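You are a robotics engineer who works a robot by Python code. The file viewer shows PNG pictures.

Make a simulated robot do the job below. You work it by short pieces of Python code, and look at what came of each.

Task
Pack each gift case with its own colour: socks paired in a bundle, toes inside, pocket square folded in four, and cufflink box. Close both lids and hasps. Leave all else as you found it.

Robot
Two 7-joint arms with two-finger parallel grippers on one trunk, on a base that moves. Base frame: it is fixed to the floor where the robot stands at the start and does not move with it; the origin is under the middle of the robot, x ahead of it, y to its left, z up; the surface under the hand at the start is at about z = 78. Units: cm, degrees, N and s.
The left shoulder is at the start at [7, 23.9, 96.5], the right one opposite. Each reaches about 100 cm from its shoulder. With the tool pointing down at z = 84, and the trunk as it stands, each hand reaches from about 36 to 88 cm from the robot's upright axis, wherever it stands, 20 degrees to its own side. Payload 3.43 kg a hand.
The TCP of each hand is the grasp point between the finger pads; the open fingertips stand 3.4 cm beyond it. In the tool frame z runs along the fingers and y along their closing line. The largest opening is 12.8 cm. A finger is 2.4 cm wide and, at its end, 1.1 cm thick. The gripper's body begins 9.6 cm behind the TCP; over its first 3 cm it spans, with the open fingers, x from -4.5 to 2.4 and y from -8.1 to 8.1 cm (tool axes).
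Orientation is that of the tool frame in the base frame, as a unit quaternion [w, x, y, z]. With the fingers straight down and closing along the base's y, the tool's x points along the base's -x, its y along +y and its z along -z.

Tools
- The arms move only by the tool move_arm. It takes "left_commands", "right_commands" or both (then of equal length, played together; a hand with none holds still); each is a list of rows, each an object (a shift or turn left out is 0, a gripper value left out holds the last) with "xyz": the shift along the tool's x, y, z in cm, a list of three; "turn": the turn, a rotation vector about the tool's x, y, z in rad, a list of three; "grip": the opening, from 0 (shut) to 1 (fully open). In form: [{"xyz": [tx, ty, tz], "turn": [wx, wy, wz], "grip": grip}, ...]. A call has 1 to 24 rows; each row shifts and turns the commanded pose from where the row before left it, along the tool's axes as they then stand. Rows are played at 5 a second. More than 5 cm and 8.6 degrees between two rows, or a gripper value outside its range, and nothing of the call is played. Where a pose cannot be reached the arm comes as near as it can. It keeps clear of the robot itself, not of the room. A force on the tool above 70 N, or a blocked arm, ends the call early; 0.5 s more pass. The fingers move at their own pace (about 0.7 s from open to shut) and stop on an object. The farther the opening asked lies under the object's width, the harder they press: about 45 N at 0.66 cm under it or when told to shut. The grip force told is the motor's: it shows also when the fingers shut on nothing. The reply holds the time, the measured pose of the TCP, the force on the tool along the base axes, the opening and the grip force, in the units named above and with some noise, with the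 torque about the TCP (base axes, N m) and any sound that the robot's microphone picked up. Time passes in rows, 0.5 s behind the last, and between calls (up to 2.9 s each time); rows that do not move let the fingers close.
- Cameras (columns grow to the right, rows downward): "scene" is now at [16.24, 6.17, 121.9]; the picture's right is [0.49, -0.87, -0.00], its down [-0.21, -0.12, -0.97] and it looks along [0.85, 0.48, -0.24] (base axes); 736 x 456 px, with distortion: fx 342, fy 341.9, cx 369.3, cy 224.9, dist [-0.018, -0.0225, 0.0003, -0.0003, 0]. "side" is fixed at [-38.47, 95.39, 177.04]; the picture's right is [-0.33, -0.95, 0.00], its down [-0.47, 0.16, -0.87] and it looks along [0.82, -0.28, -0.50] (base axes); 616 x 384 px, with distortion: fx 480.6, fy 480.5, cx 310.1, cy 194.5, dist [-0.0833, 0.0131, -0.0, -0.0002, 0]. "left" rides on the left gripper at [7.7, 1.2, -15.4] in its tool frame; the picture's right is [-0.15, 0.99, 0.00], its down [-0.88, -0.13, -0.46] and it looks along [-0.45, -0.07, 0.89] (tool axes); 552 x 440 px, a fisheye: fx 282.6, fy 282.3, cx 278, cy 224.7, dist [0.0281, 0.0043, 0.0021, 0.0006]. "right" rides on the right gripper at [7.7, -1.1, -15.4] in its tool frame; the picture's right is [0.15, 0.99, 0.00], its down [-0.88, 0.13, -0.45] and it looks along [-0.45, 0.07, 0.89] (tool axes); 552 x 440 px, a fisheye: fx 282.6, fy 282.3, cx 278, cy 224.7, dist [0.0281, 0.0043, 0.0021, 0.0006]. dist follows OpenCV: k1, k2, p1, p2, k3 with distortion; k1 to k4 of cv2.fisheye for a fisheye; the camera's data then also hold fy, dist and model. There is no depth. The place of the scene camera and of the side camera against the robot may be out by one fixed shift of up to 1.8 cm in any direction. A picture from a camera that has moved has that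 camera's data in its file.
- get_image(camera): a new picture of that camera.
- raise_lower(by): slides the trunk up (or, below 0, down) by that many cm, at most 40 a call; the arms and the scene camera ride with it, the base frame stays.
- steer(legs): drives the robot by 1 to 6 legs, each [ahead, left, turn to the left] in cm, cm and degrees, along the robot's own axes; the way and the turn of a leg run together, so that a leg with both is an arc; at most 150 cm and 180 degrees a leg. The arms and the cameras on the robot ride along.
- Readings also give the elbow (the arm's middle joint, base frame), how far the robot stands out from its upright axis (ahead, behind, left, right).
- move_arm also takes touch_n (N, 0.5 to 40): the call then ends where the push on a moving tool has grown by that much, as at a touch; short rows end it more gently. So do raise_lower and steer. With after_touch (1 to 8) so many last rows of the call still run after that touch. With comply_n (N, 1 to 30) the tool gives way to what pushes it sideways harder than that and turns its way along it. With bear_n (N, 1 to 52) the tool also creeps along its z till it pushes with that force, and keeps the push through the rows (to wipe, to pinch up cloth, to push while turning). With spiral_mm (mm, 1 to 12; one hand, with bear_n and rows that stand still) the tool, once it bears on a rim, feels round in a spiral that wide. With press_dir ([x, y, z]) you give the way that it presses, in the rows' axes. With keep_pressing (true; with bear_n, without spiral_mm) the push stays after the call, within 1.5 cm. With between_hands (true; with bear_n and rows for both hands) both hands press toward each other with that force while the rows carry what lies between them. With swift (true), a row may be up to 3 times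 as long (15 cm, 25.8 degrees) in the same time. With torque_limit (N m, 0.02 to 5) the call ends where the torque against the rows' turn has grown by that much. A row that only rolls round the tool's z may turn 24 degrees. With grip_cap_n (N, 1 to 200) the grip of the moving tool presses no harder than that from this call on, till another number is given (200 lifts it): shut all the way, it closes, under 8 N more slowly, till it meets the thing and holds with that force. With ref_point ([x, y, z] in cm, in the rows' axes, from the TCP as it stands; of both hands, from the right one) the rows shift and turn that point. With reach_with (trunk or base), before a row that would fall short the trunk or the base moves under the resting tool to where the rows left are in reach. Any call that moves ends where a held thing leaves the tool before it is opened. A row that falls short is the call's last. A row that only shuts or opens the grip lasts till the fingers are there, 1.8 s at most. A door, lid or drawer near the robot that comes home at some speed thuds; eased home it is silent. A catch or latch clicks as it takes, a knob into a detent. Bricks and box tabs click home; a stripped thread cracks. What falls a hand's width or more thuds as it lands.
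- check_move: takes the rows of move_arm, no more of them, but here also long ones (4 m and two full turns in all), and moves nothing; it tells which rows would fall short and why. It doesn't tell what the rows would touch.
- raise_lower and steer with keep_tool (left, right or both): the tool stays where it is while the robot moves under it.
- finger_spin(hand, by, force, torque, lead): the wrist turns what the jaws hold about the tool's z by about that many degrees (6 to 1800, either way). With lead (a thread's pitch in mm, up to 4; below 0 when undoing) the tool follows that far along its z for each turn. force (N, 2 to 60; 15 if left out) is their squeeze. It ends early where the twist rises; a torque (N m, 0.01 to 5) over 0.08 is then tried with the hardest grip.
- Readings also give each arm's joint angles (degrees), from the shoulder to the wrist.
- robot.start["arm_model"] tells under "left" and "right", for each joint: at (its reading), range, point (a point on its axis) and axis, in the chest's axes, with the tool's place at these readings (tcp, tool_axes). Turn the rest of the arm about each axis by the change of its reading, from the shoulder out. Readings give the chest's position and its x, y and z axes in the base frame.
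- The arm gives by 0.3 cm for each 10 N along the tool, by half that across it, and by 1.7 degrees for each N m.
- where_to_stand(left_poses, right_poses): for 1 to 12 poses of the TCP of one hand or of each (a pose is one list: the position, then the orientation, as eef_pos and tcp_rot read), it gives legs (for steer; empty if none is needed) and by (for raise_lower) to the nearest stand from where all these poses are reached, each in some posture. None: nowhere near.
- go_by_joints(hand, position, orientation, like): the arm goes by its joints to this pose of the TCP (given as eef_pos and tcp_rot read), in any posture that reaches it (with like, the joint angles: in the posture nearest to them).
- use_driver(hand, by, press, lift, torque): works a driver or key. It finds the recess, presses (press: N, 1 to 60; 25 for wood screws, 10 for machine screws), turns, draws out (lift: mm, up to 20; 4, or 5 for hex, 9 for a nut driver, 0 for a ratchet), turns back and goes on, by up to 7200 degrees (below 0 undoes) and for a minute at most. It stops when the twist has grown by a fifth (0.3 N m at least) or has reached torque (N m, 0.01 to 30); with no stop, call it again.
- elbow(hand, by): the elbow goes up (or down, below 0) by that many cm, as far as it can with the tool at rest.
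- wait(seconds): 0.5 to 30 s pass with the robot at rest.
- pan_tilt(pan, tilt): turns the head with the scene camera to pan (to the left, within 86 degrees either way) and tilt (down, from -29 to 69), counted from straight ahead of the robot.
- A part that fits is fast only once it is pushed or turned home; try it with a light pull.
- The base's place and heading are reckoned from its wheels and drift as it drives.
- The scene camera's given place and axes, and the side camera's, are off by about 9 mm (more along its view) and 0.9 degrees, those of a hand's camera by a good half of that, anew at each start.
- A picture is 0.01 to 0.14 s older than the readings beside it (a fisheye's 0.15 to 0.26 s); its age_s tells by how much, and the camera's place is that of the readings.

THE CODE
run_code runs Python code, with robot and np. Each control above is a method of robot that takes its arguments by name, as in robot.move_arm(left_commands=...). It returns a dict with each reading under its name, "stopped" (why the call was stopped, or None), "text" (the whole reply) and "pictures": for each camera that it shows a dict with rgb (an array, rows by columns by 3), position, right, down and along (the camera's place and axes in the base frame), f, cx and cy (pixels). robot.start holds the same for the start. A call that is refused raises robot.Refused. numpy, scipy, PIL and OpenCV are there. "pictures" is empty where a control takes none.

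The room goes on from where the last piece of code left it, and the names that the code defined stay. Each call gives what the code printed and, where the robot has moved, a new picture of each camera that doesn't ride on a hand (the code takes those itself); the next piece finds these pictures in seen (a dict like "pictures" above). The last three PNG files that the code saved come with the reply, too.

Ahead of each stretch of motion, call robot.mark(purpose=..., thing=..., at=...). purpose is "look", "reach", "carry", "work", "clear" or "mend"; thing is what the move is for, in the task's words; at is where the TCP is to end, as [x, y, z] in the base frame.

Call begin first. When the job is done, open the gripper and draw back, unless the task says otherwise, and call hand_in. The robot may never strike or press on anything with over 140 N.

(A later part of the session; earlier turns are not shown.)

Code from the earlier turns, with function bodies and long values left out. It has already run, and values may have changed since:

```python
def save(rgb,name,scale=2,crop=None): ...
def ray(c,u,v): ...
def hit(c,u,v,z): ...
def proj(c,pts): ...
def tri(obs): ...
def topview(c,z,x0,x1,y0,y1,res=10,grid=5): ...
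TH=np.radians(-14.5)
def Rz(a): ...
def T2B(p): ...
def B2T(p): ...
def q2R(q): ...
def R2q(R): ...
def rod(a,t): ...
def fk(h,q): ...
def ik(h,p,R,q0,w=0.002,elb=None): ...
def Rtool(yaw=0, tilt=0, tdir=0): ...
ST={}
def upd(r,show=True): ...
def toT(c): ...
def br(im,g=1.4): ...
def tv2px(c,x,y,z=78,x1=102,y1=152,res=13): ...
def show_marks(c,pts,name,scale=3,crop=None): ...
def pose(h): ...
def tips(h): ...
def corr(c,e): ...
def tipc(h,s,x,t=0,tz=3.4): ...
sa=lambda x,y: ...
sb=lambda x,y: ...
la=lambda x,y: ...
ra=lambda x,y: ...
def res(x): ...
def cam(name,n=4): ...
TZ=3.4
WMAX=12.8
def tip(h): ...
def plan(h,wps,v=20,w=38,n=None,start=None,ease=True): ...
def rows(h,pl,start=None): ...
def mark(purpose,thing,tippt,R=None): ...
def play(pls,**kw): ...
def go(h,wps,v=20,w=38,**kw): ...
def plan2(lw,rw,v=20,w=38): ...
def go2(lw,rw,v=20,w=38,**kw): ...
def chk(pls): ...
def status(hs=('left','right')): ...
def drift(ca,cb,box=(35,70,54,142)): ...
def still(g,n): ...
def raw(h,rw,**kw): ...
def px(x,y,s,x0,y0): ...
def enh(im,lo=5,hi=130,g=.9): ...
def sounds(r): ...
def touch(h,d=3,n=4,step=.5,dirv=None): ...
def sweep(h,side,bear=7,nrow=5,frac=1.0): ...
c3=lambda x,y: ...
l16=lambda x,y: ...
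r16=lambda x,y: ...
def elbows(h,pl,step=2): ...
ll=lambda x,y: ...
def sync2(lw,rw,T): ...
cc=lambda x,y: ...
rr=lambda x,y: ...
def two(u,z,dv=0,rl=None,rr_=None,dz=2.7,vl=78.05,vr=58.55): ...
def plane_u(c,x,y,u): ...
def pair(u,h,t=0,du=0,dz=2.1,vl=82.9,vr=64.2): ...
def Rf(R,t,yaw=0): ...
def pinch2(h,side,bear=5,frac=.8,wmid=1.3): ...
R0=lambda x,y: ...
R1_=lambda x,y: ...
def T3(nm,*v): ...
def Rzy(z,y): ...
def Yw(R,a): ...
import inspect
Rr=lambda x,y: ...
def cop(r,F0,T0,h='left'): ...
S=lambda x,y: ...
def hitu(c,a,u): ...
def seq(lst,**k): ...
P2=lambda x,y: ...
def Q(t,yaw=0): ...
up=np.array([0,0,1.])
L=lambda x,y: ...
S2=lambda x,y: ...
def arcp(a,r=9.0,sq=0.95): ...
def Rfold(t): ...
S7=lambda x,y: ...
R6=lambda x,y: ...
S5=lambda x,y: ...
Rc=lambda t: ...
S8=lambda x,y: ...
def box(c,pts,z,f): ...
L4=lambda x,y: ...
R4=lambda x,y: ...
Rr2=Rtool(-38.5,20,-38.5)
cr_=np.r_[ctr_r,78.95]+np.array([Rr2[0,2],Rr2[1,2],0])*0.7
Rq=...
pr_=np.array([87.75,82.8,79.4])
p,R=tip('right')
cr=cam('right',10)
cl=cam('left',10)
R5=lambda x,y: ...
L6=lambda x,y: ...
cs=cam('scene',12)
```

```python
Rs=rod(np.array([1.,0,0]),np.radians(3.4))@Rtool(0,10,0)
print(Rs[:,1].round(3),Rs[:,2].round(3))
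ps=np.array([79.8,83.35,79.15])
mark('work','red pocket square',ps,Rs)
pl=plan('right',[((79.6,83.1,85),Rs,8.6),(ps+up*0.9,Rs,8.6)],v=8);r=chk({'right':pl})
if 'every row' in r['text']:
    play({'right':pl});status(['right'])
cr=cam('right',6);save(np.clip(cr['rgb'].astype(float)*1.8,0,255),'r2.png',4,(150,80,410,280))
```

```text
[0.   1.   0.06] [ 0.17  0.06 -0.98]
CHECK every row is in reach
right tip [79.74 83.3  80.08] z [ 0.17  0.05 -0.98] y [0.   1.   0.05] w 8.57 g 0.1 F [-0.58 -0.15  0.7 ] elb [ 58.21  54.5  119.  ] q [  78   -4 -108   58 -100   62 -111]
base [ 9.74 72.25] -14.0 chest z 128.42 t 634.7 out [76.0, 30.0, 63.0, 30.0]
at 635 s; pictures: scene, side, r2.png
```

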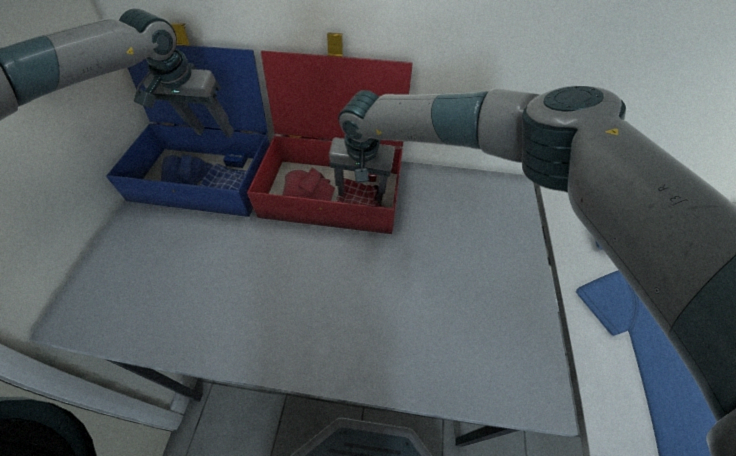

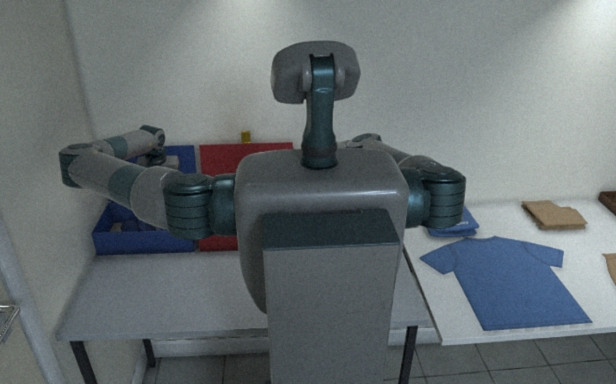

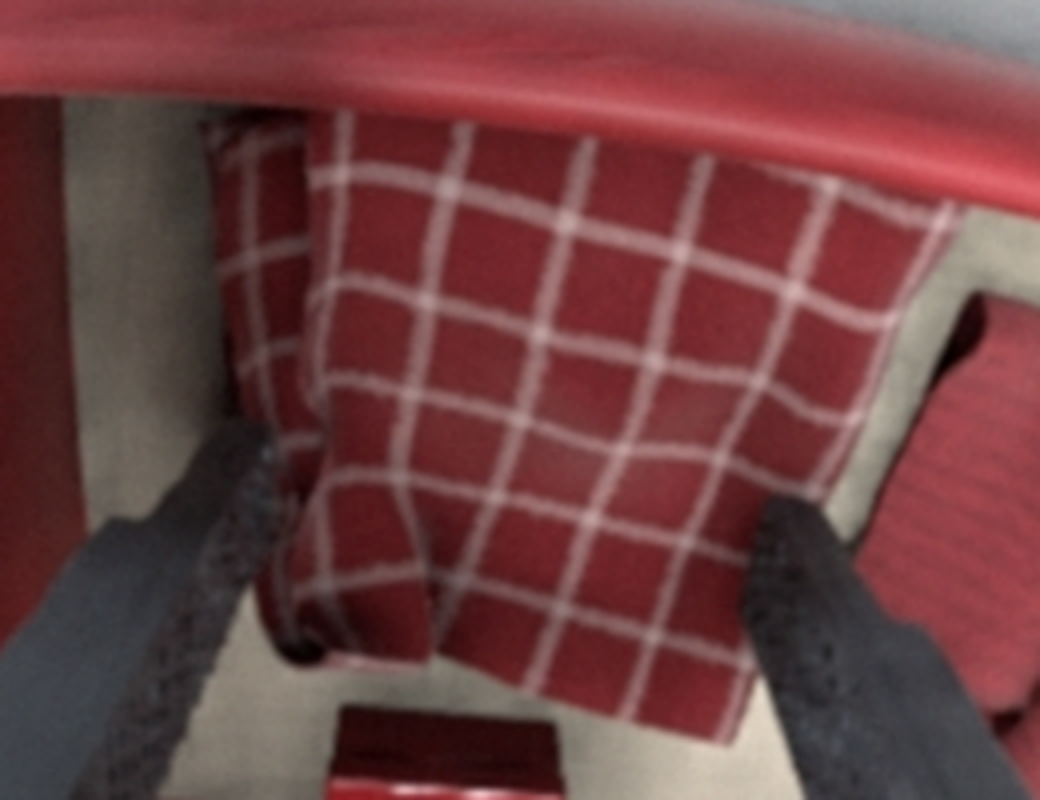

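```python
touch('right',1.8,3,.4);status(['right'])
cr=cam('right',4);save(np.clip(cr['rgb'].astype(float)*1.8,0,255),'r1.png',4,(150,80,410,280))
w=ST['right_width'];n=4;dw=2.3
raw('right',[{'xyz':[0,-dw/2/n,0],'grip':round((w-dw*(i+1)/n)/WMAX,3)} for i in range(n)]);status(['right'])
cr=cam('right',4);save(np.clip(cr['rgb'].astype(float)*1.8,0,255),'r2.png',4,(150,80,410,280))
p,R=tip('right')
mark('clear','red pocket square',p+up*7,R)
go('right',[(p+up*2.5+np.array([0,-.6,0]),None,None),(p+up*7+np.array([1.5,-.6,0]),None,None)],v=9)
cr=cam('right',6);save(np.clip(cr['rgb'].astype(float)*1.8,0,255),'r3.png',4,(150,30,410,230))
```

```text
STOPPED stopped in row 5 (right hand): the force on the tool changed by as much as was asked; the commanded pose now lies on the row's line, as far along as the tool got
right tip [79.69 83.37 79.16] z [ 0.17  0.05 -0.98] y [0.   1.   0.05] w 8.57 g 0.1 F [ 0.53 -0.07  1.6 ] elb [ 57.99  54.96 118.4 ] q [  78   -4 -108   57 -100   62 -112]
base [ 9.74 72.25] -14.0 chest z 128.41 t 636.1 out [76.0, 30.0, 63.0, 30.0]
right tip [79.75 82.18 79.15] z [ 0.17  0.06 -0.98] y [0.   1.   0.06] w 6.15 g 0.0 F [0.26 0.58 0.6 ] elb [ 58.24  53.59 118.4 ] q [  78   -3 -108   59 -100   62 -112]
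base [ 9.74 72.25] -14.0 chest z 128.42 t 637.9 out [76.0, 30.0, 63.0, 30.0]
at 640 s; pictures: scene, side, r1.png, r2.png, r3.png
```

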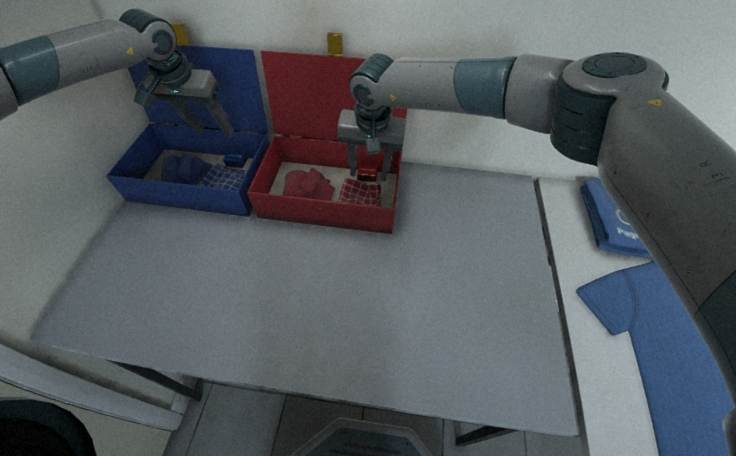

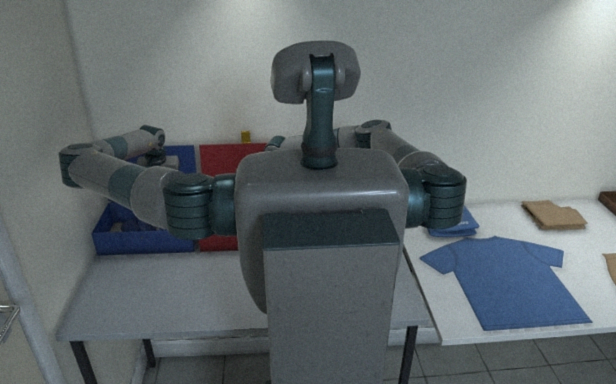

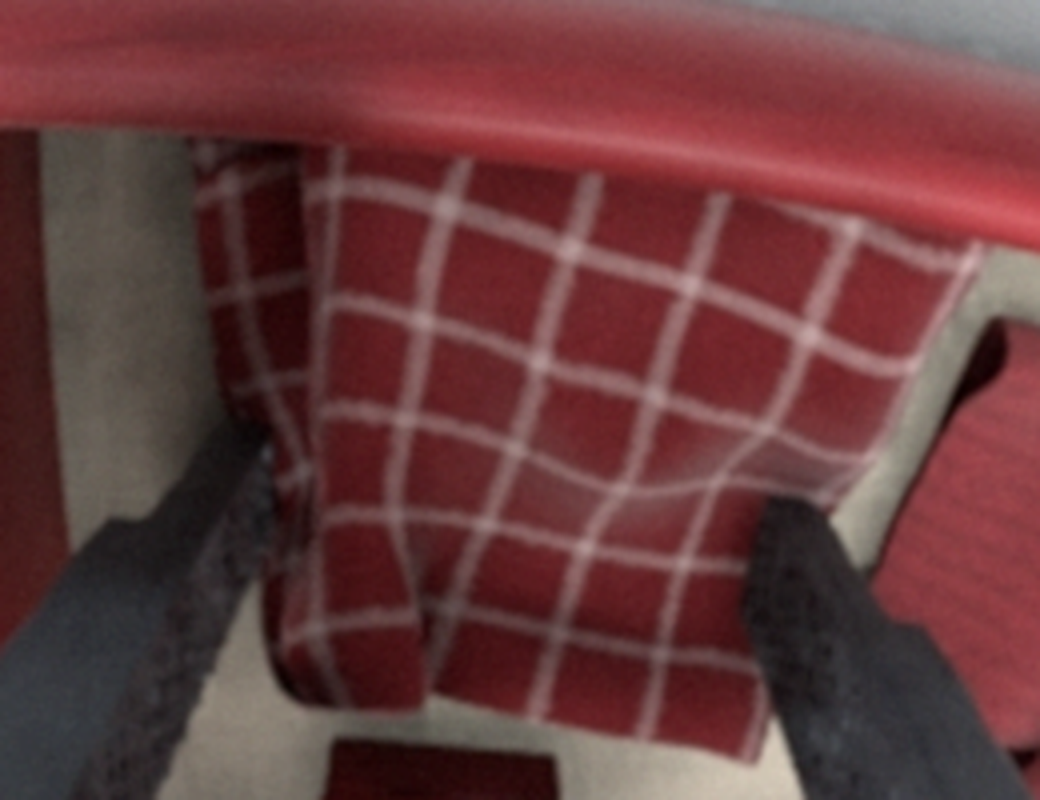

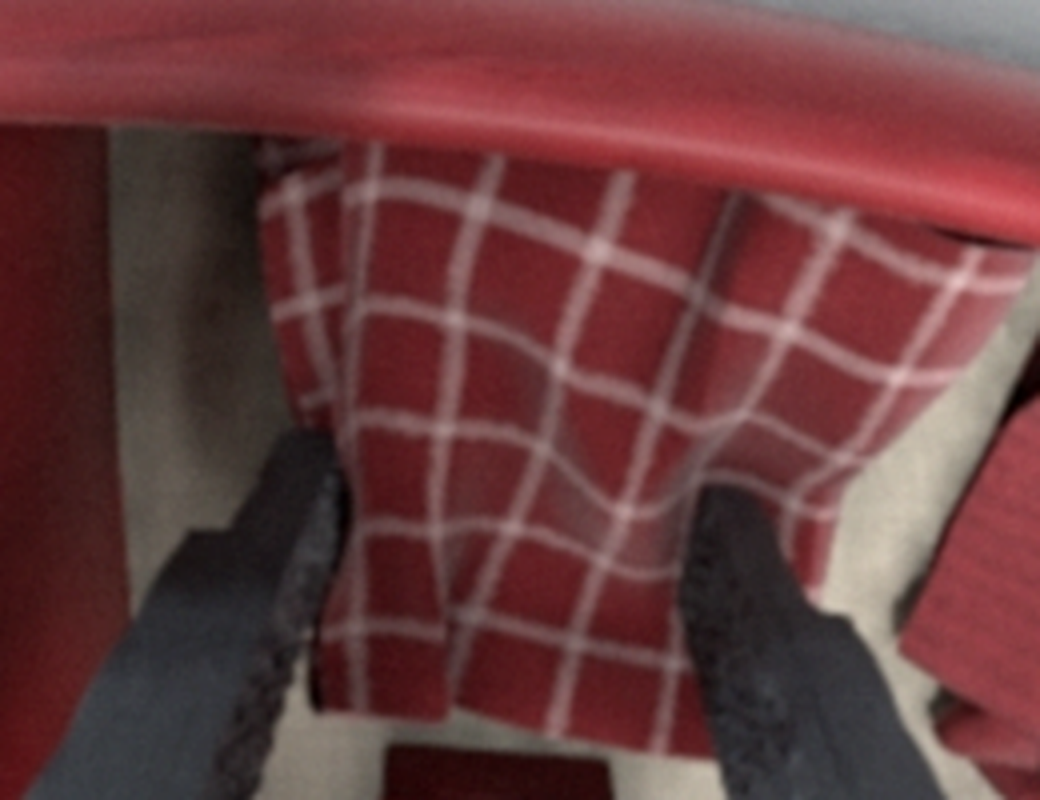

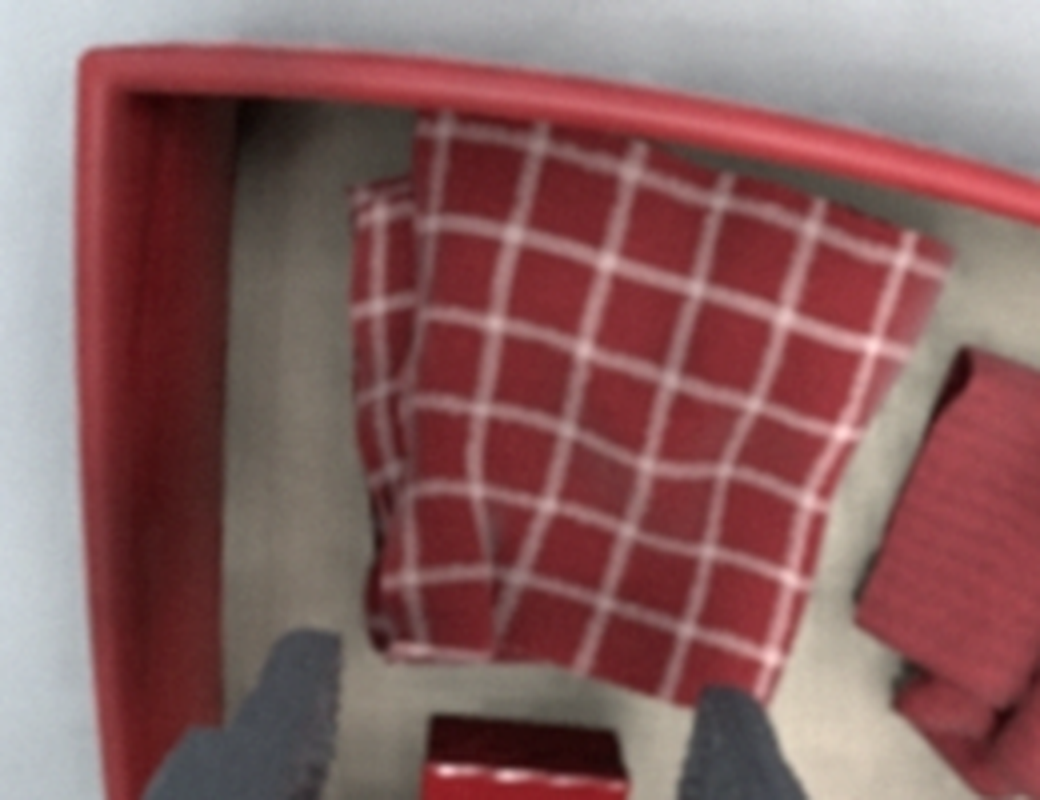

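```python
cl=cam('left',10);save(np.clip(cl['rgb'].astype(float)*1.8,0,255),'l.png',6,(0,70,130,240))
cs=cam('scene',12);save(np.clip(cs['rgb'].astype(float)*1.7,0,255),'s.png',10,(305,160,405,225))
```

```text
at 640 s; pictures: l.png, s.png
```

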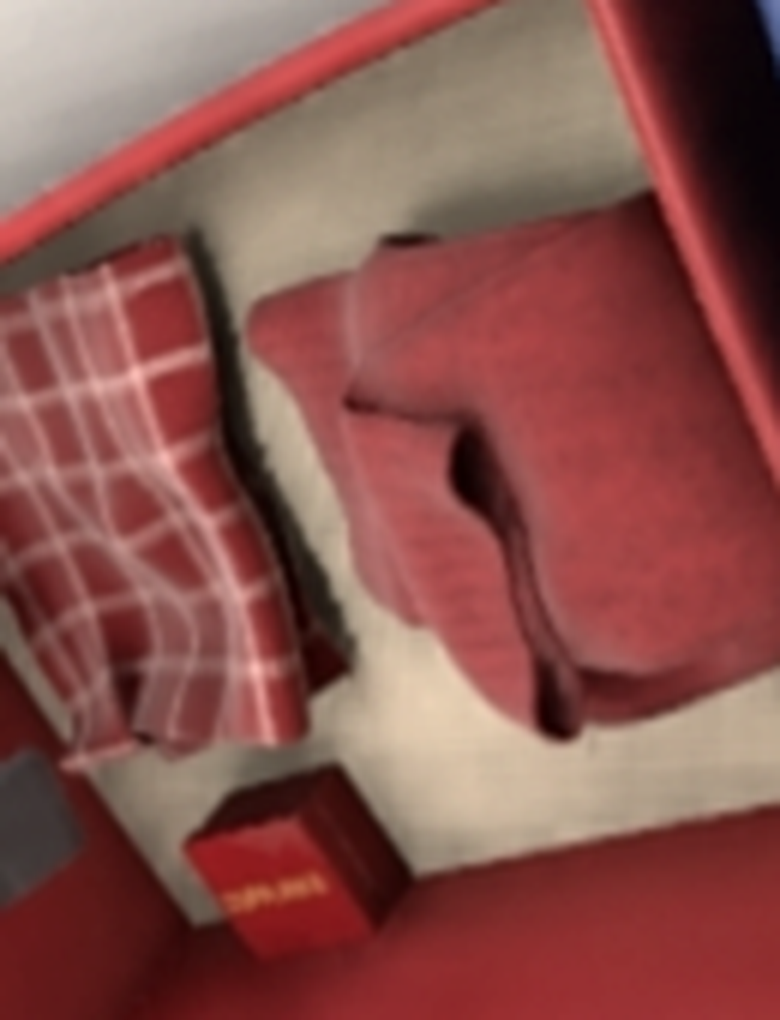

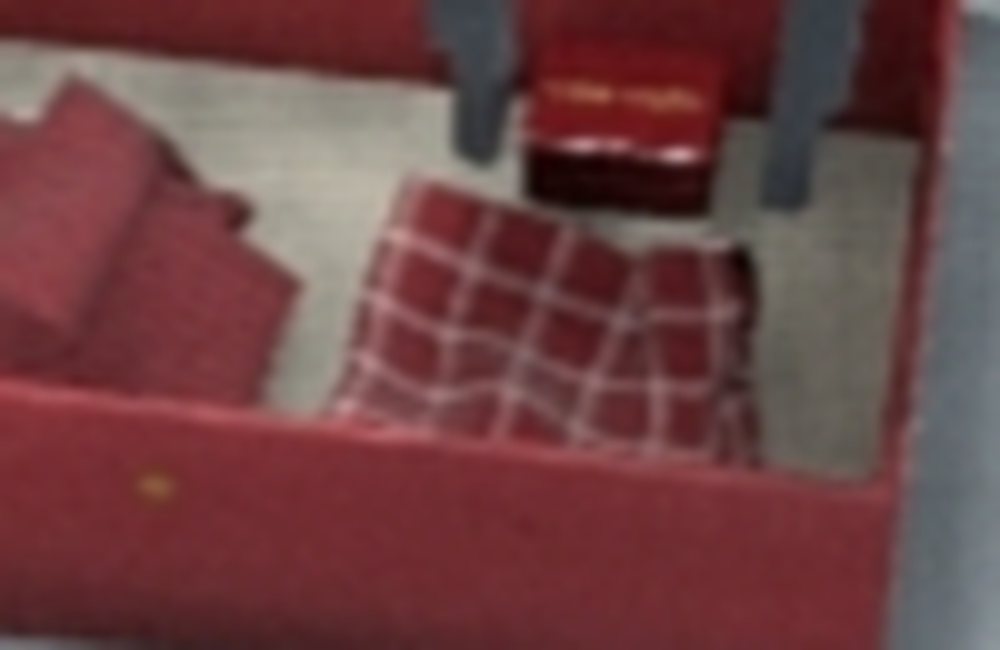

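```python
R4=lambda x,y:px(x,y,4,150,30)
for n,a,b in [('x1',(772,660),(255,668)),('x2',(793,580),(237,595)),('x3',(812,502),(208,528)),('x4',(843,433),(168,460)),('x5',(873,345),(138,372)),('x6',(903,262),(115,290)),('farR',(392,655),(68,765)),('mid',(648,466),(120,555))]:
    p_,e=tri([(cr,*R4(*a)),(cl,*L6(*b))]);print(n,p_,np.round(e[0],2))
```

```text
x1 [82.05 87.69 81.13] 0.11
x2 [80.36 87.85 80.56] 0.03
x3 [78.63 87.88 80.31] 0.04
x4 [76.84 88.05 80.54] 0.02
x5 [74.85 88.27 80.31] 0.07
x6 [73.04 88.54 80.07] 0.07
farR [82.78 79.29 81.47] 0.11
mid [78.49 84.21 80.06] 0.05
at 640 s; pictures: none, as the robot has not moved
```

```python
cs=cam('scene',14);cd=cam('side',14)
save(np.clip(cs['rgb'].astype(float)*1.4,0,255),'s.png',6,(245,15,425,165))
save(np.clip(cd['rgb'].astype(float)*1.4,0,255),'d.png',5,(85,115,305,265))
save(np.clip(cs['rgb'].astype(float)*1.5,0,255),'s2.png',20,(315,22,360,67))
```

```text
at 640 s; pictures: s.png, d.png, s2.png
```

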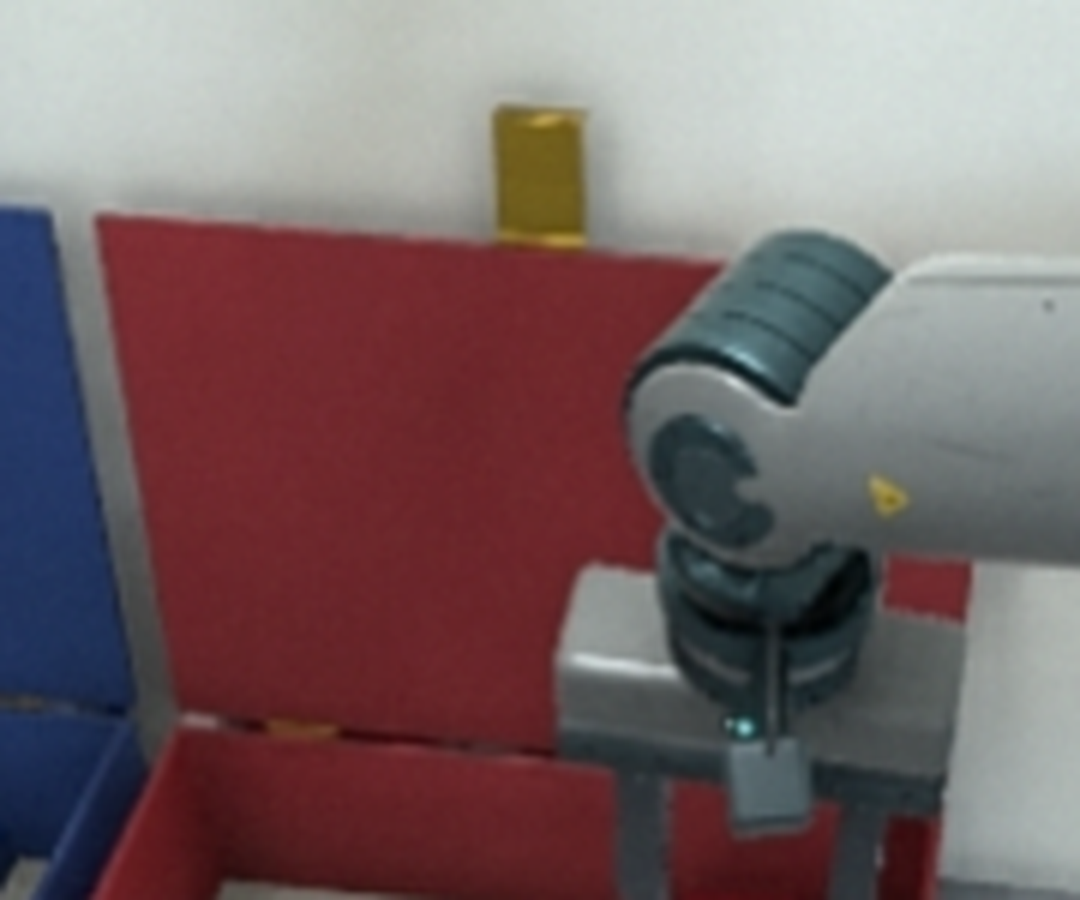

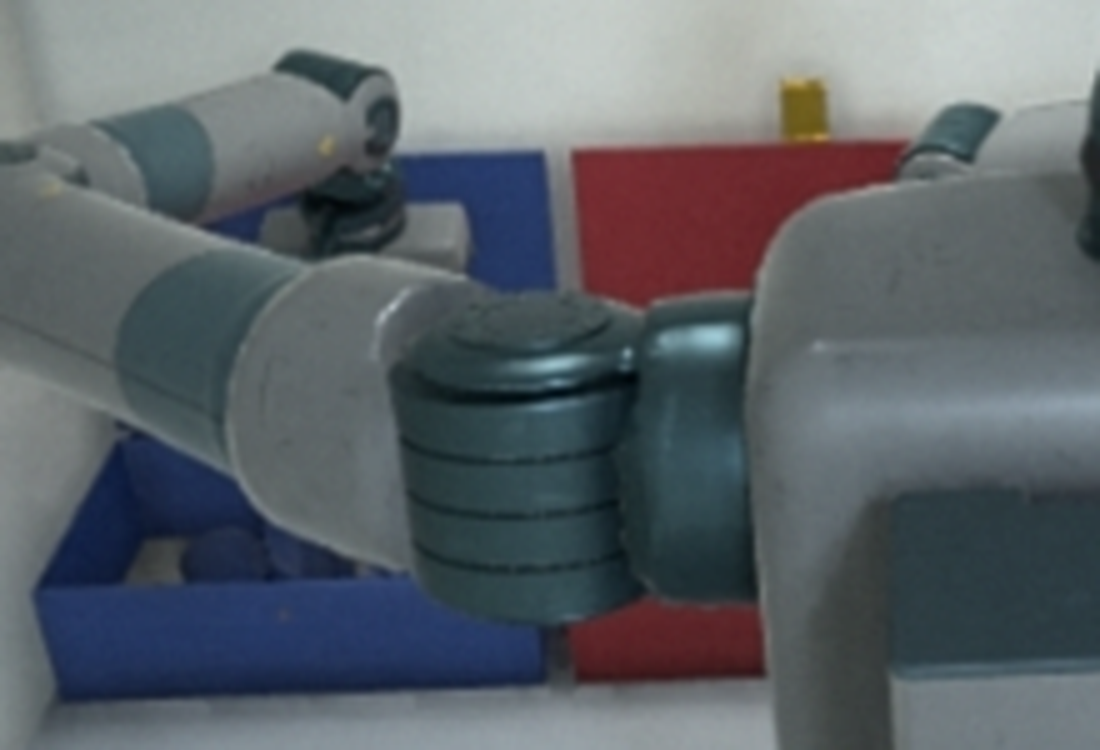

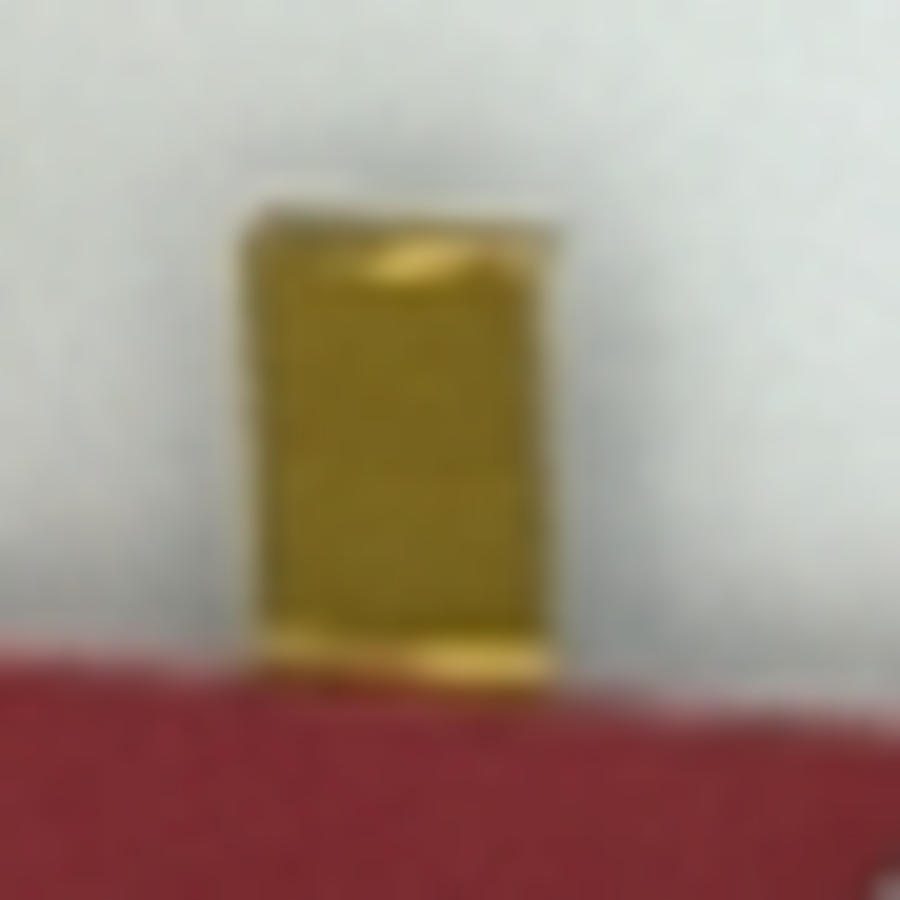

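```python
cl=cam('left',14)
save(np.clip(cl['rgb'].astype(float)*1.5,0,255),'l.png',2)
save(np.clip(cl['rgb'].astype(float)*1.5,0,255),'l2.png',10,(0,360,90,440))
S6=lambda x,y:px(x,y,6,245,15);D5=lambda x,y:px(x,y,5,85,115)
print(cs['position'],cd['position'],cl['position'])
def hitv(c,a,v):
    p0=hit(c,*a,80.);p1=hit(c,*a,100.);t=(v-p0[1])/(p1[1]-p0[1]);return p0+t*(p1-p0)
print('TL scene/side',tri([(cs,*S6(96,214)),(cd,*D5(572,151))]))
print('TL on v=107.3',hitv(cs,S6(96,214),107.3),'blueTR',hitv(cs,S6(51,210),109.2),'hingeL',hitv(cs,S6(178,715),107.3))
for u in (92,93,94,95,96): print(u,hitu(cs,S6(96,214),u),hitu(cs,S6(540,245),u),hitu(cs,S6(540,107),u))
```

```text
[ 24.07  73.9  144.34] [-61.13  82.72 177.04] [ 71.12 120.67 107.99]
TL scene/side (array([ 99.16, 109.92, 105.59]), [1.1089753644938183, 1.1089753644938023])
TL on v=107.3 [ 93.94 107.3  107.17] blueTR [ 94.34 109.2  106.97] hingeL [ 90.5  107.3   87.28]
92 [ 92.   106.37 108.2 ] [ 92.    90.45 108.41] [ 92.    90.15 113.04]
93 [ 93.   106.85 107.67] [ 93.    90.7  107.88] [ 93.    90.39 112.58]
94 [ 94.   107.33 107.13] [ 94.    90.94 107.35] [ 94.    90.63 112.12]
95 [ 95.   107.81 106.6 ] [ 95.    91.18 106.82] [ 95.    90.87 111.66]
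96 [ 96.   108.29 106.07] [ 96.    91.43 106.29] [ 96.    91.11 111.2 ]
at 640 s; pictures: l.png, l2.png
```

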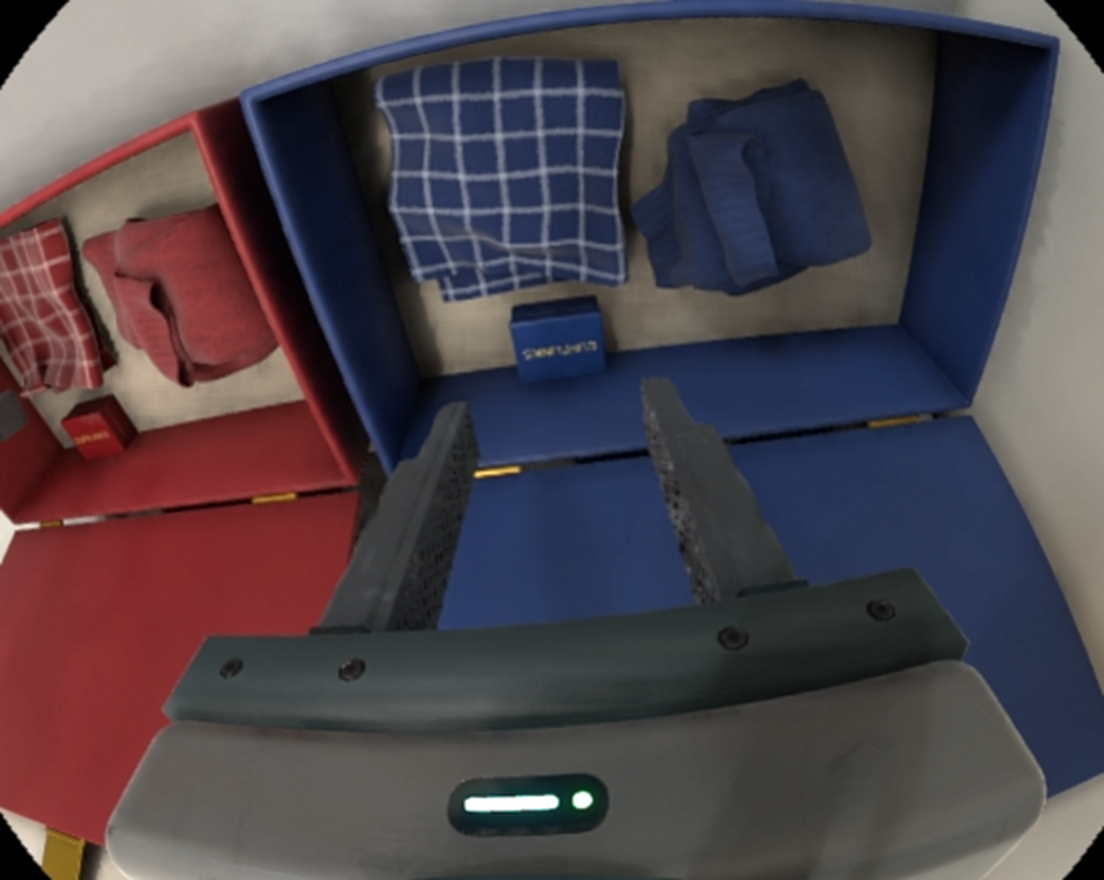

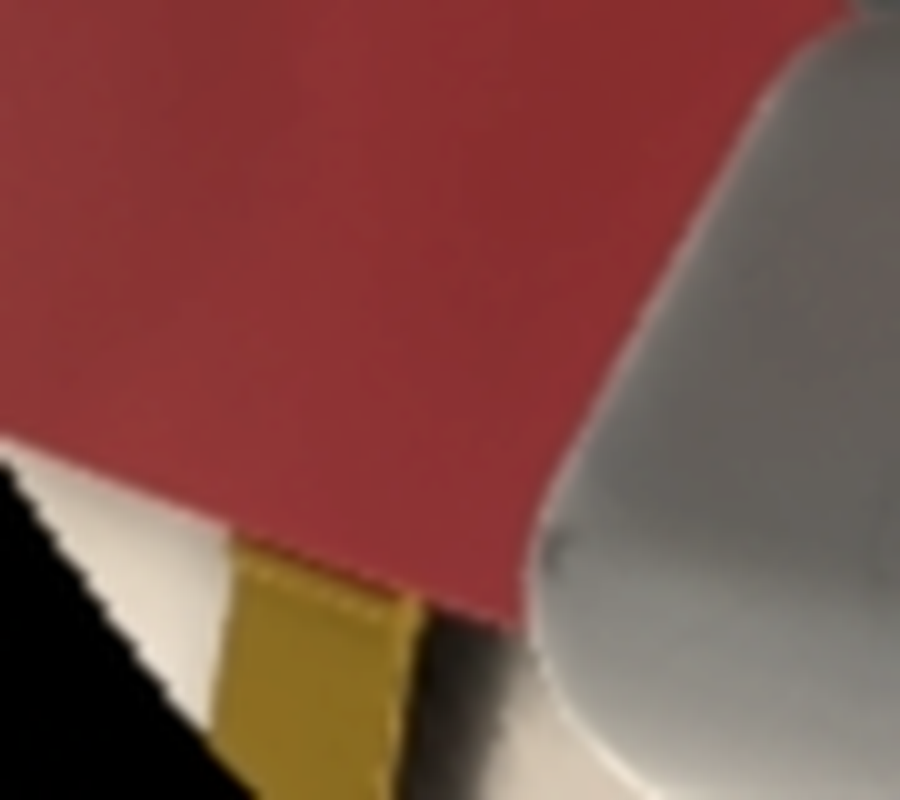

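```python
L10=lambda x,y:px(x,y,10,0,360)
print('base R',tri([(cl,*L10(232,533)),(cs,*S6(586,250))]))
print('base L',tri([(cl,*L10(428,600)),(cs,*S6(498,243))]))
def ray(c,a):
    p0=hit(c,*a,c['position'][2]-10);p1=np.array(c['position']);d=p0-p1
    return p1,d/np.linalg.norm(d)
for v in (92.1,92.5):
    print([hitv(cl,L10(*a),v).round(1) for a in [(428,600),(410,700),(393,800)]])
for v in (89.0,89.4):
    print([hitv(cl,L10(*a),v).round(1) for a in [(232,533),(220,650),(210,735)]])
print('hinge',tri([(cl,*P2(274,498)),(cs,*S6(302,731))]))
print('blue lid left edge',[hitv(cl,P2(*a),142.0).round(1) for a in [(973,418),(1030,530),(1070,625),(1103,710)]])
print('blue lid top edge',[hitu(cl,P2(*a),94.0).round(1) for a in [(1048,797),(1103,778)]])
print('back wall/table',hit(cs,*px(480,170,1,0,0),78.2),hit(cs,*px(530,177,1,0,0),78.2))
```

```text
base R (array([ 94.65,  89.43, 106.98]), [0.006142990057188033, 0.006142990057203928])
base L (array([ 94.89,  92.71, 106.88]), [0.05862438856562483, 0.05862438856563782])
Traceback (most recent call last):
  File "code237", line 8, in <module>
    print([hitv(cl,L10(*a),v).round(1) for a in [(428,600),(410,700),(393,800)]])
           ~~~~^^^^^^^^^^^^^^
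  File "code236", line 7, in hitv
    p0=hit(c,*a,80.);p1=hit(c,*a,100.);t=(v-p0[1])/(p1[1]-p0[1]);return p0+t*(p1-p0)
  File "code2", line 13, in hit
    o,d=ray(c,u,v); return o+d*(z-o[2])/d[2]
        ~~~^^^^^^^
TypeError: ray() takes 2 positional arguments but 3 were given
at 640 s; pictures: none, as the robot has not moved
```

```python
import linecache
src=''.join(linecache.getlines('code2'));i=src.index('def ray(');j=src.index('def hit(');exec(src[i:j])
print('check',tri([(cl,*L10(232,533)),(cs,*S6(586,250))]))
for v in (92.4,92.7):
    print([hitv(cl,L10(*a),v).round(1) for a in [(428,600),(410,700),(393,800)]])
for v in (89.4,):
    print([hitv(cl,L10(*a),v).round(1) for a in [(232,533),(220,650),(210,735)]])
print('hinge',tri([(cl,*P2(274,498)),(cs,*S6(302,731))]))
print('blue lid left edge',[hitv(cl,P2(*a),142.0).round(1) for a in [(973,418),(1030,530),(1070,625),(1103,710)]])
print('blue lid top edge',[hitu(cl,P2(*a),94.6).round(1) for a in [(1048,797),(1103,778)]])
print('hasp top L/R on v', hitv(cs,S6(494,107),92.5), hitv(cs,S6(586,111),89.4),'base',hitv(cs,S6(498,243),92.5),hitv(cs,S6(586,250),89.4))
print('back wall/table',hit(cs,*px(480,170,1,0,0),78.2),hit(cs,*px(530,177,1,0,0),78.2))
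```

```text
check (array([ 94.65,  89.43, 106.98]), [0.006142990057188033, 0.006142990057203928])
[array([ 95.2,  92.4, 106.9]), array([ 95.3,  92.4, 108. ]), array([ 95.5,  92.4, 109.2])]
[array([ 94.9,  92.7, 106.9]), array([ 95.1,  92.7, 108. ]), array([ 95.2,  92.7, 109.1])]
[array([ 94.7,  89.4, 107. ]), array([ 95. ,  89.4, 108.3]), array([ 95.2,  89.4, 109.2])]
hinge (array([ 90.82, 101.99,  86.89]), [0.035004182971016276, 0.03500418297097542])
blue lid left edge [array([ 90.3, 142. ,  87.9]), array([ 91.8, 142. ,  95. ]), array([ 92.8, 142. , 100.1]), array([ 93.5, 142. , 104.4])]
blue lid top edge [array([ 94.6, 138.1, 106.8]), array([ 94.6, 141.3, 107.1])]
hasp top L/R on v [ 95.07  92.5  111.5 ] [ 95.55  89.4  111.4 ] base [ 94.14  92.5  107.21] [ 94.51  89.4  107.04]
back wall/table [95.47 52.5  78.2 ] [95.01 39.01 78.2 ]
at 640 s; pictures: none, as the robot has not moved
```

```python
HG=np.array([90.75,87.0])
def Gp(phi,v,r=22.4):
    a=np.radians(phi);return np.array([HG[0]-r*np.cos(a),v,HG[1]+r*np.sin(a)])
def lidpose(phi,v,lean,r=22.4):
    R=Rtool(0,lean,0);return Gp(phi,v,r)+R[:,2]*0.9+R[:,0]*0.6,R
def lidarc(v,l0,l1,phis=(101.2,90,75,60,45,30,15,0)):
    return [lidpose(f,v,l0+(l1-l0)*(101.2-f)/101.2)+(None,) for f in phis]
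print(lidpose(101.2,91,33)[0])
for dz in (0,-8,-15):
  for v,l1 in ((91,60),(91,72),(125.6,60),(125.6,72)):
    w=[((86,v,110),Rtool(0,30,0),None)]+lidarc(v,33,l1)
    pl=plan('left',w,v=25);pl=[(p-np.array([0,0,dz]),R,g) for p,R,g in pl]
    e=elbows('left',pl,1);e[:,2]+=dz;k=np.argmax([p[0]+R[0,2]*TZ for p,R,g in pl])
    print(dz,v,l1,'maxerr',e[:,3].max(),'elb v max',e[:,1].max(),'start',e[k].astype(int),'end',e[-1].astype(int))
```

```text
[ 95.09  91.   107.89]
0 91 60 maxerr 6.0 elb v max 128.0 start [  56  114  130    0   93   28  -92   77 -113   69 -126] end [  59  105  128    6   92   14 -147  126 -164   91  -35]
0 91 72 maxerr 8.0 elb v max 128.0 start [  56  114  130    0   93   28  -92   77 -113   69 -126] end [  59  101  124    8   87    8 -147  122 -164  106  -30]
0 125.6 60 maxerr 0.0 elb v max 139.0 start [  46  128  129    0   90   51  -87   60  -97   60 -170] end [  14  134  108    0  -16   61   -5  109 -164   26 -133]
0 125.6 72 maxerr 0.0 elb v max 139.0 start [  46  128  129    0   90   51  -87   60  -97   59 -170] end [  10  128  100    0  -19   47    4  105 -164   15 -149]
-8 91 60 maxerr 4.0 elb v max 128.0 start [  55  114  127    0   99   28  -90   75 -108   74 -130] end [  58  108  126    4  102   17 -147  135 -164   91  -35]
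-8 91 72 maxerr 6.0 elb v max 128.0 start [  55  114  127    0   99   28  -90   75 -108   74 -130] end [  59  102  122    6   96   10 -147  133 -164  107  -29]
-8 125.6 60 maxerr 4.0 elb v max 139.0 start [  47  127  124    0   97   49  -86   58  -96   67 -172] end [  18  139  118    4  118   92 -147  117 -164   24 -106]
-8 125.6 72 maxerr 8.0 elb v max 139.0 start [  47  127  124    0   97   49  -86   58  -96   67 -172] end [  11  138  114    8  123  103 -147  118 -164   16 -116]
-15 91 60 maxerr 2.0 elb v max 128.0 start [  55  112  124    0  104   26  -89   71 -103   78 -134] end [  55  110  126    2  111   21 -147  141 -164   88  -37]
-15 91 72 maxerr 5.0 elb v max 128.0 start [  55  112  124    0  104   26  -89   71 -103   78 -134] end [  58  104  122    5  105   13 -147  140 -164  106  -30]
-15 125.6 60 maxerr 1.0 elb v max 139.0 start [  47  126  122    1  107   47  -94   55  -90   69 -172] end [  16  139  110    0  125   95 -147  122 -164   31 -108]
-15 125.6 72 maxerr 4.0 elb v max 139.0 start [  47  126  122    1  107   47  -94   55  -90   69 -172] end [  11  138  106    4  129  105 -147  122 -164   22 -117]
at 640 s; pictures: none, as the robot has not moved
```

```python
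def sim(h,pl,q,dz=0,du=0):
    cp=B2T(ST['chest position'])+np.array([du,0,dz]);A=Rz(np.radians(ST['robot x, y, heading'][2])-TH);out=[]
    for p,R,g in pl:
        q,e=ik(h,A.T@(p-cp),A.T@R,q,w=0.004);out.append(np.r_[A@fk(h,q)[2][3]+cp,e,q])
    return np.array(out)
def topl(w): return [(np.array(p)-R[:,2]*TZ,R,0) for p,R,*_ in w]
for v,l0,l1 in ((91,40,70),(125.6,40,70),(125.6,50,70)):
    pl=topl(lidarc(v,l0,l1))
    for q0 in ([60,10,0,70,0,-80,0],[60,20,-40,70,30,-80,30]):
        print(v,l0,l1);print(sim('left',pl,np.array(q0,float)).round(0).astype(int))
```

```text
91 40 70
[[  53   94  106    0   53   -3   -5   84   -1  -98    5]
 [  51   94  102    0   48   -3   -6   97   -2 -102    6]
 [  47   95   98    0   40   -2   -7  112   -3 -104    6]
 [  41   95   93    0   30   -1   -9  123   -4 -102    6]
 [  34   96   89    0   19    0  -10  131   -6  -94    7]
 [  25   97   86    0    7    1  -12  134   -9  -80    9]
 [  17   98   86    0   -4    3  -13  131  -12  -62   12]
 [  12   97   86    0  -11    2  -12  123  -16  -43   15]]
91 40 70
[[ 54 109 112   0  63  19 -40  84  29 -91  35]
 [ 52 111 110   0  59  23 -40  97  27 -94  39]
 [ 49 114 107   0  52  26 -40 112  23 -97  44]
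 [ 45 116 103   0  45  29 -41 123  17 -97  49]
 [ 40 118 100   0  36  32 -44 131   7 -94  53]
 [ 35 119  97   0  27  35 -48 134  -6 -87  56]
 [ 29 120  95   0  18  36 -51 131 -19 -76  62]
 [ 26 120  93   0  11  36 -54 123 -33 -66  71]]
125.6 40 70
[[ 52 114 111   0  58  23  10  66  18 -90 -18]
 [ 49 115 106   0  51  24  14  80  21 -94 -17]
 [ 44 115 101   0  41  23  20  95  25 -97 -17]
 [ 40 114  97   0  31  22  27 106  28 -96 -18]
 [ 34 112  92   0  22  18  34 114  33 -91 -21]
 [ 28 109  89   0  13  14  40 116  37 -82 -28]
 [ 24 105  87   0   6   9  43 113  44 -71 -37]
 [ 21 102  86   0   2   5  45 106  52 -61 -49]]
125.6 40 70
[[ 47 124 116   0  62  42 -28  66  49 -76   2]
 [ 42 128 113   0  53  48 -24  80  50 -76   8]
 [ 35 131 111   0  40  55 -18  95  51 -72  15]
 [ 28 133 110   0  23  60  -8 106  50 -64  20]
 [ 21 133 107   0   4  59   4 114  45 -56  21]
 [ 16 131 103   0  -9  53  12 116  39 -46  19]
 [ 12 128 100   0 -16  47  13 113  35 -34  14]
 [ 10 125  98   0 -18  42   9 106  33 -20  10]]
125.6 50 70
[[ 49 114 107   0  51  23  13  74  22 -82 -18]
 [ 46 114 103   0  45  23  17  86  25 -86 -17]
 [ 42 115  99   0  36  23  22  99  28 -89 -17]
 [ 37 114  95   0  27  22  28 108  32 -88 -18]
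 [ 32 112  91   0  18  19  34 114  36 -84 -21]
 [ 26 109  89   0  10  14  39 116  40 -77 -27]
 [ 22 106  87   0   4  10  41 113  46 -67 -36]
 [ 19 104  86   0   0   7  42 106  53 -58 -47]]
125.6 50 70
[[ 43 126 113   0  54  45 -25  74  48 -65   6]
 [ 39 129 112   0  47  51 -22  86  49 -65  11]
 [ 32 132 110   0  34  57 -16  99  49 -61  18]
 [ 26 134 110   0  18  61  -7 108  46 -55  23]
 [ 20 133 107   0   0  59   4 114  41 -49  24]
 [ 15 131 104   0 -11  54  11 116  36 -41  22]
 [ 11 129 101   0 -17  48  11 113  32 -31  19]
 [ 10 126  98   0 -18  44   8 106  30 -19  15]]
at 640 s; pictures: none, as the robot has not moved
```

```python
pr,Rr_=tip('right');pL,RL_=tip('left')
Rw=Rtool(0,52,78)
plr=plan('right',[(pr+np.array([-1,-1,7]),Rtool(0,14,40),3.0),((77,66,98),Rw,0.0)],v=18,w=40)
pll=plan('left',[(pL+np.array([-3,-2,5]),None,6.0),((66,102,108),Rtool(0,25,0),5.5)],v=22,w=40)
pl={'left':pll,'right':plr};r=chk(pl);print(elbows('left',pll,2).astype(int));print(elbows('right',plr,2).astype(int))
if 'every row' in r['text'] and elbows('left',pll,1)[:,1].max()<134:
    mark('reach','red lid',lidpose(101.2,91,38)[0],lidpose(101.2,91,38)[1]);play(pl);status()
cr=cam('right',8);save(cr['rgb'],'r.png',2)
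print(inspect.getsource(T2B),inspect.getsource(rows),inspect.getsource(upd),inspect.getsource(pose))
```

```text
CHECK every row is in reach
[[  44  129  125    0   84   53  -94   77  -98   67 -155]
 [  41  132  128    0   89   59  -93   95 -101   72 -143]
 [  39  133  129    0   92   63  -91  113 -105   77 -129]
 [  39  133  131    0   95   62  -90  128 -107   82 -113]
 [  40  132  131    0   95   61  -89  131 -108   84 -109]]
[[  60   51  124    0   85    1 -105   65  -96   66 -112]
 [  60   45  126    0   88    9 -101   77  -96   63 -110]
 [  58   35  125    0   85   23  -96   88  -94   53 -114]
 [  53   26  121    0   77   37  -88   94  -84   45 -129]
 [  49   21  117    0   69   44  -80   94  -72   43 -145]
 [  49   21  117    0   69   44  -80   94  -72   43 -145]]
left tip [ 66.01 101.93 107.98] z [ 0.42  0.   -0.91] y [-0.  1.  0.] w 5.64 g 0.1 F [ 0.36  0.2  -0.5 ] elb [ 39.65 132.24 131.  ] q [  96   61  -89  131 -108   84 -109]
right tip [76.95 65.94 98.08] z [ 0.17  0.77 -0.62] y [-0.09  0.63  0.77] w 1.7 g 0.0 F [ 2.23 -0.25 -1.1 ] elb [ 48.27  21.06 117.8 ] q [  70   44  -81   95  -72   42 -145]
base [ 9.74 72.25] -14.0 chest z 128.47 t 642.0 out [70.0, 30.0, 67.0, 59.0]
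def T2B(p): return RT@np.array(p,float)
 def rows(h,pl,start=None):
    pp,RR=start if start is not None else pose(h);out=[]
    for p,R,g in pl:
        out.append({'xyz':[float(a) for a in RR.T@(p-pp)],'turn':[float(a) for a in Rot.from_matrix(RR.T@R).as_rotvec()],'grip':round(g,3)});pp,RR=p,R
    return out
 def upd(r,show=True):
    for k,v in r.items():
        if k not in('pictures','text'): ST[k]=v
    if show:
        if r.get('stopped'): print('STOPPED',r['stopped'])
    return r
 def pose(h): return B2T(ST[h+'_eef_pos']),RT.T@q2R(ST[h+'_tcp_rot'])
at 643 s; pictures: scene, side, r.png
```

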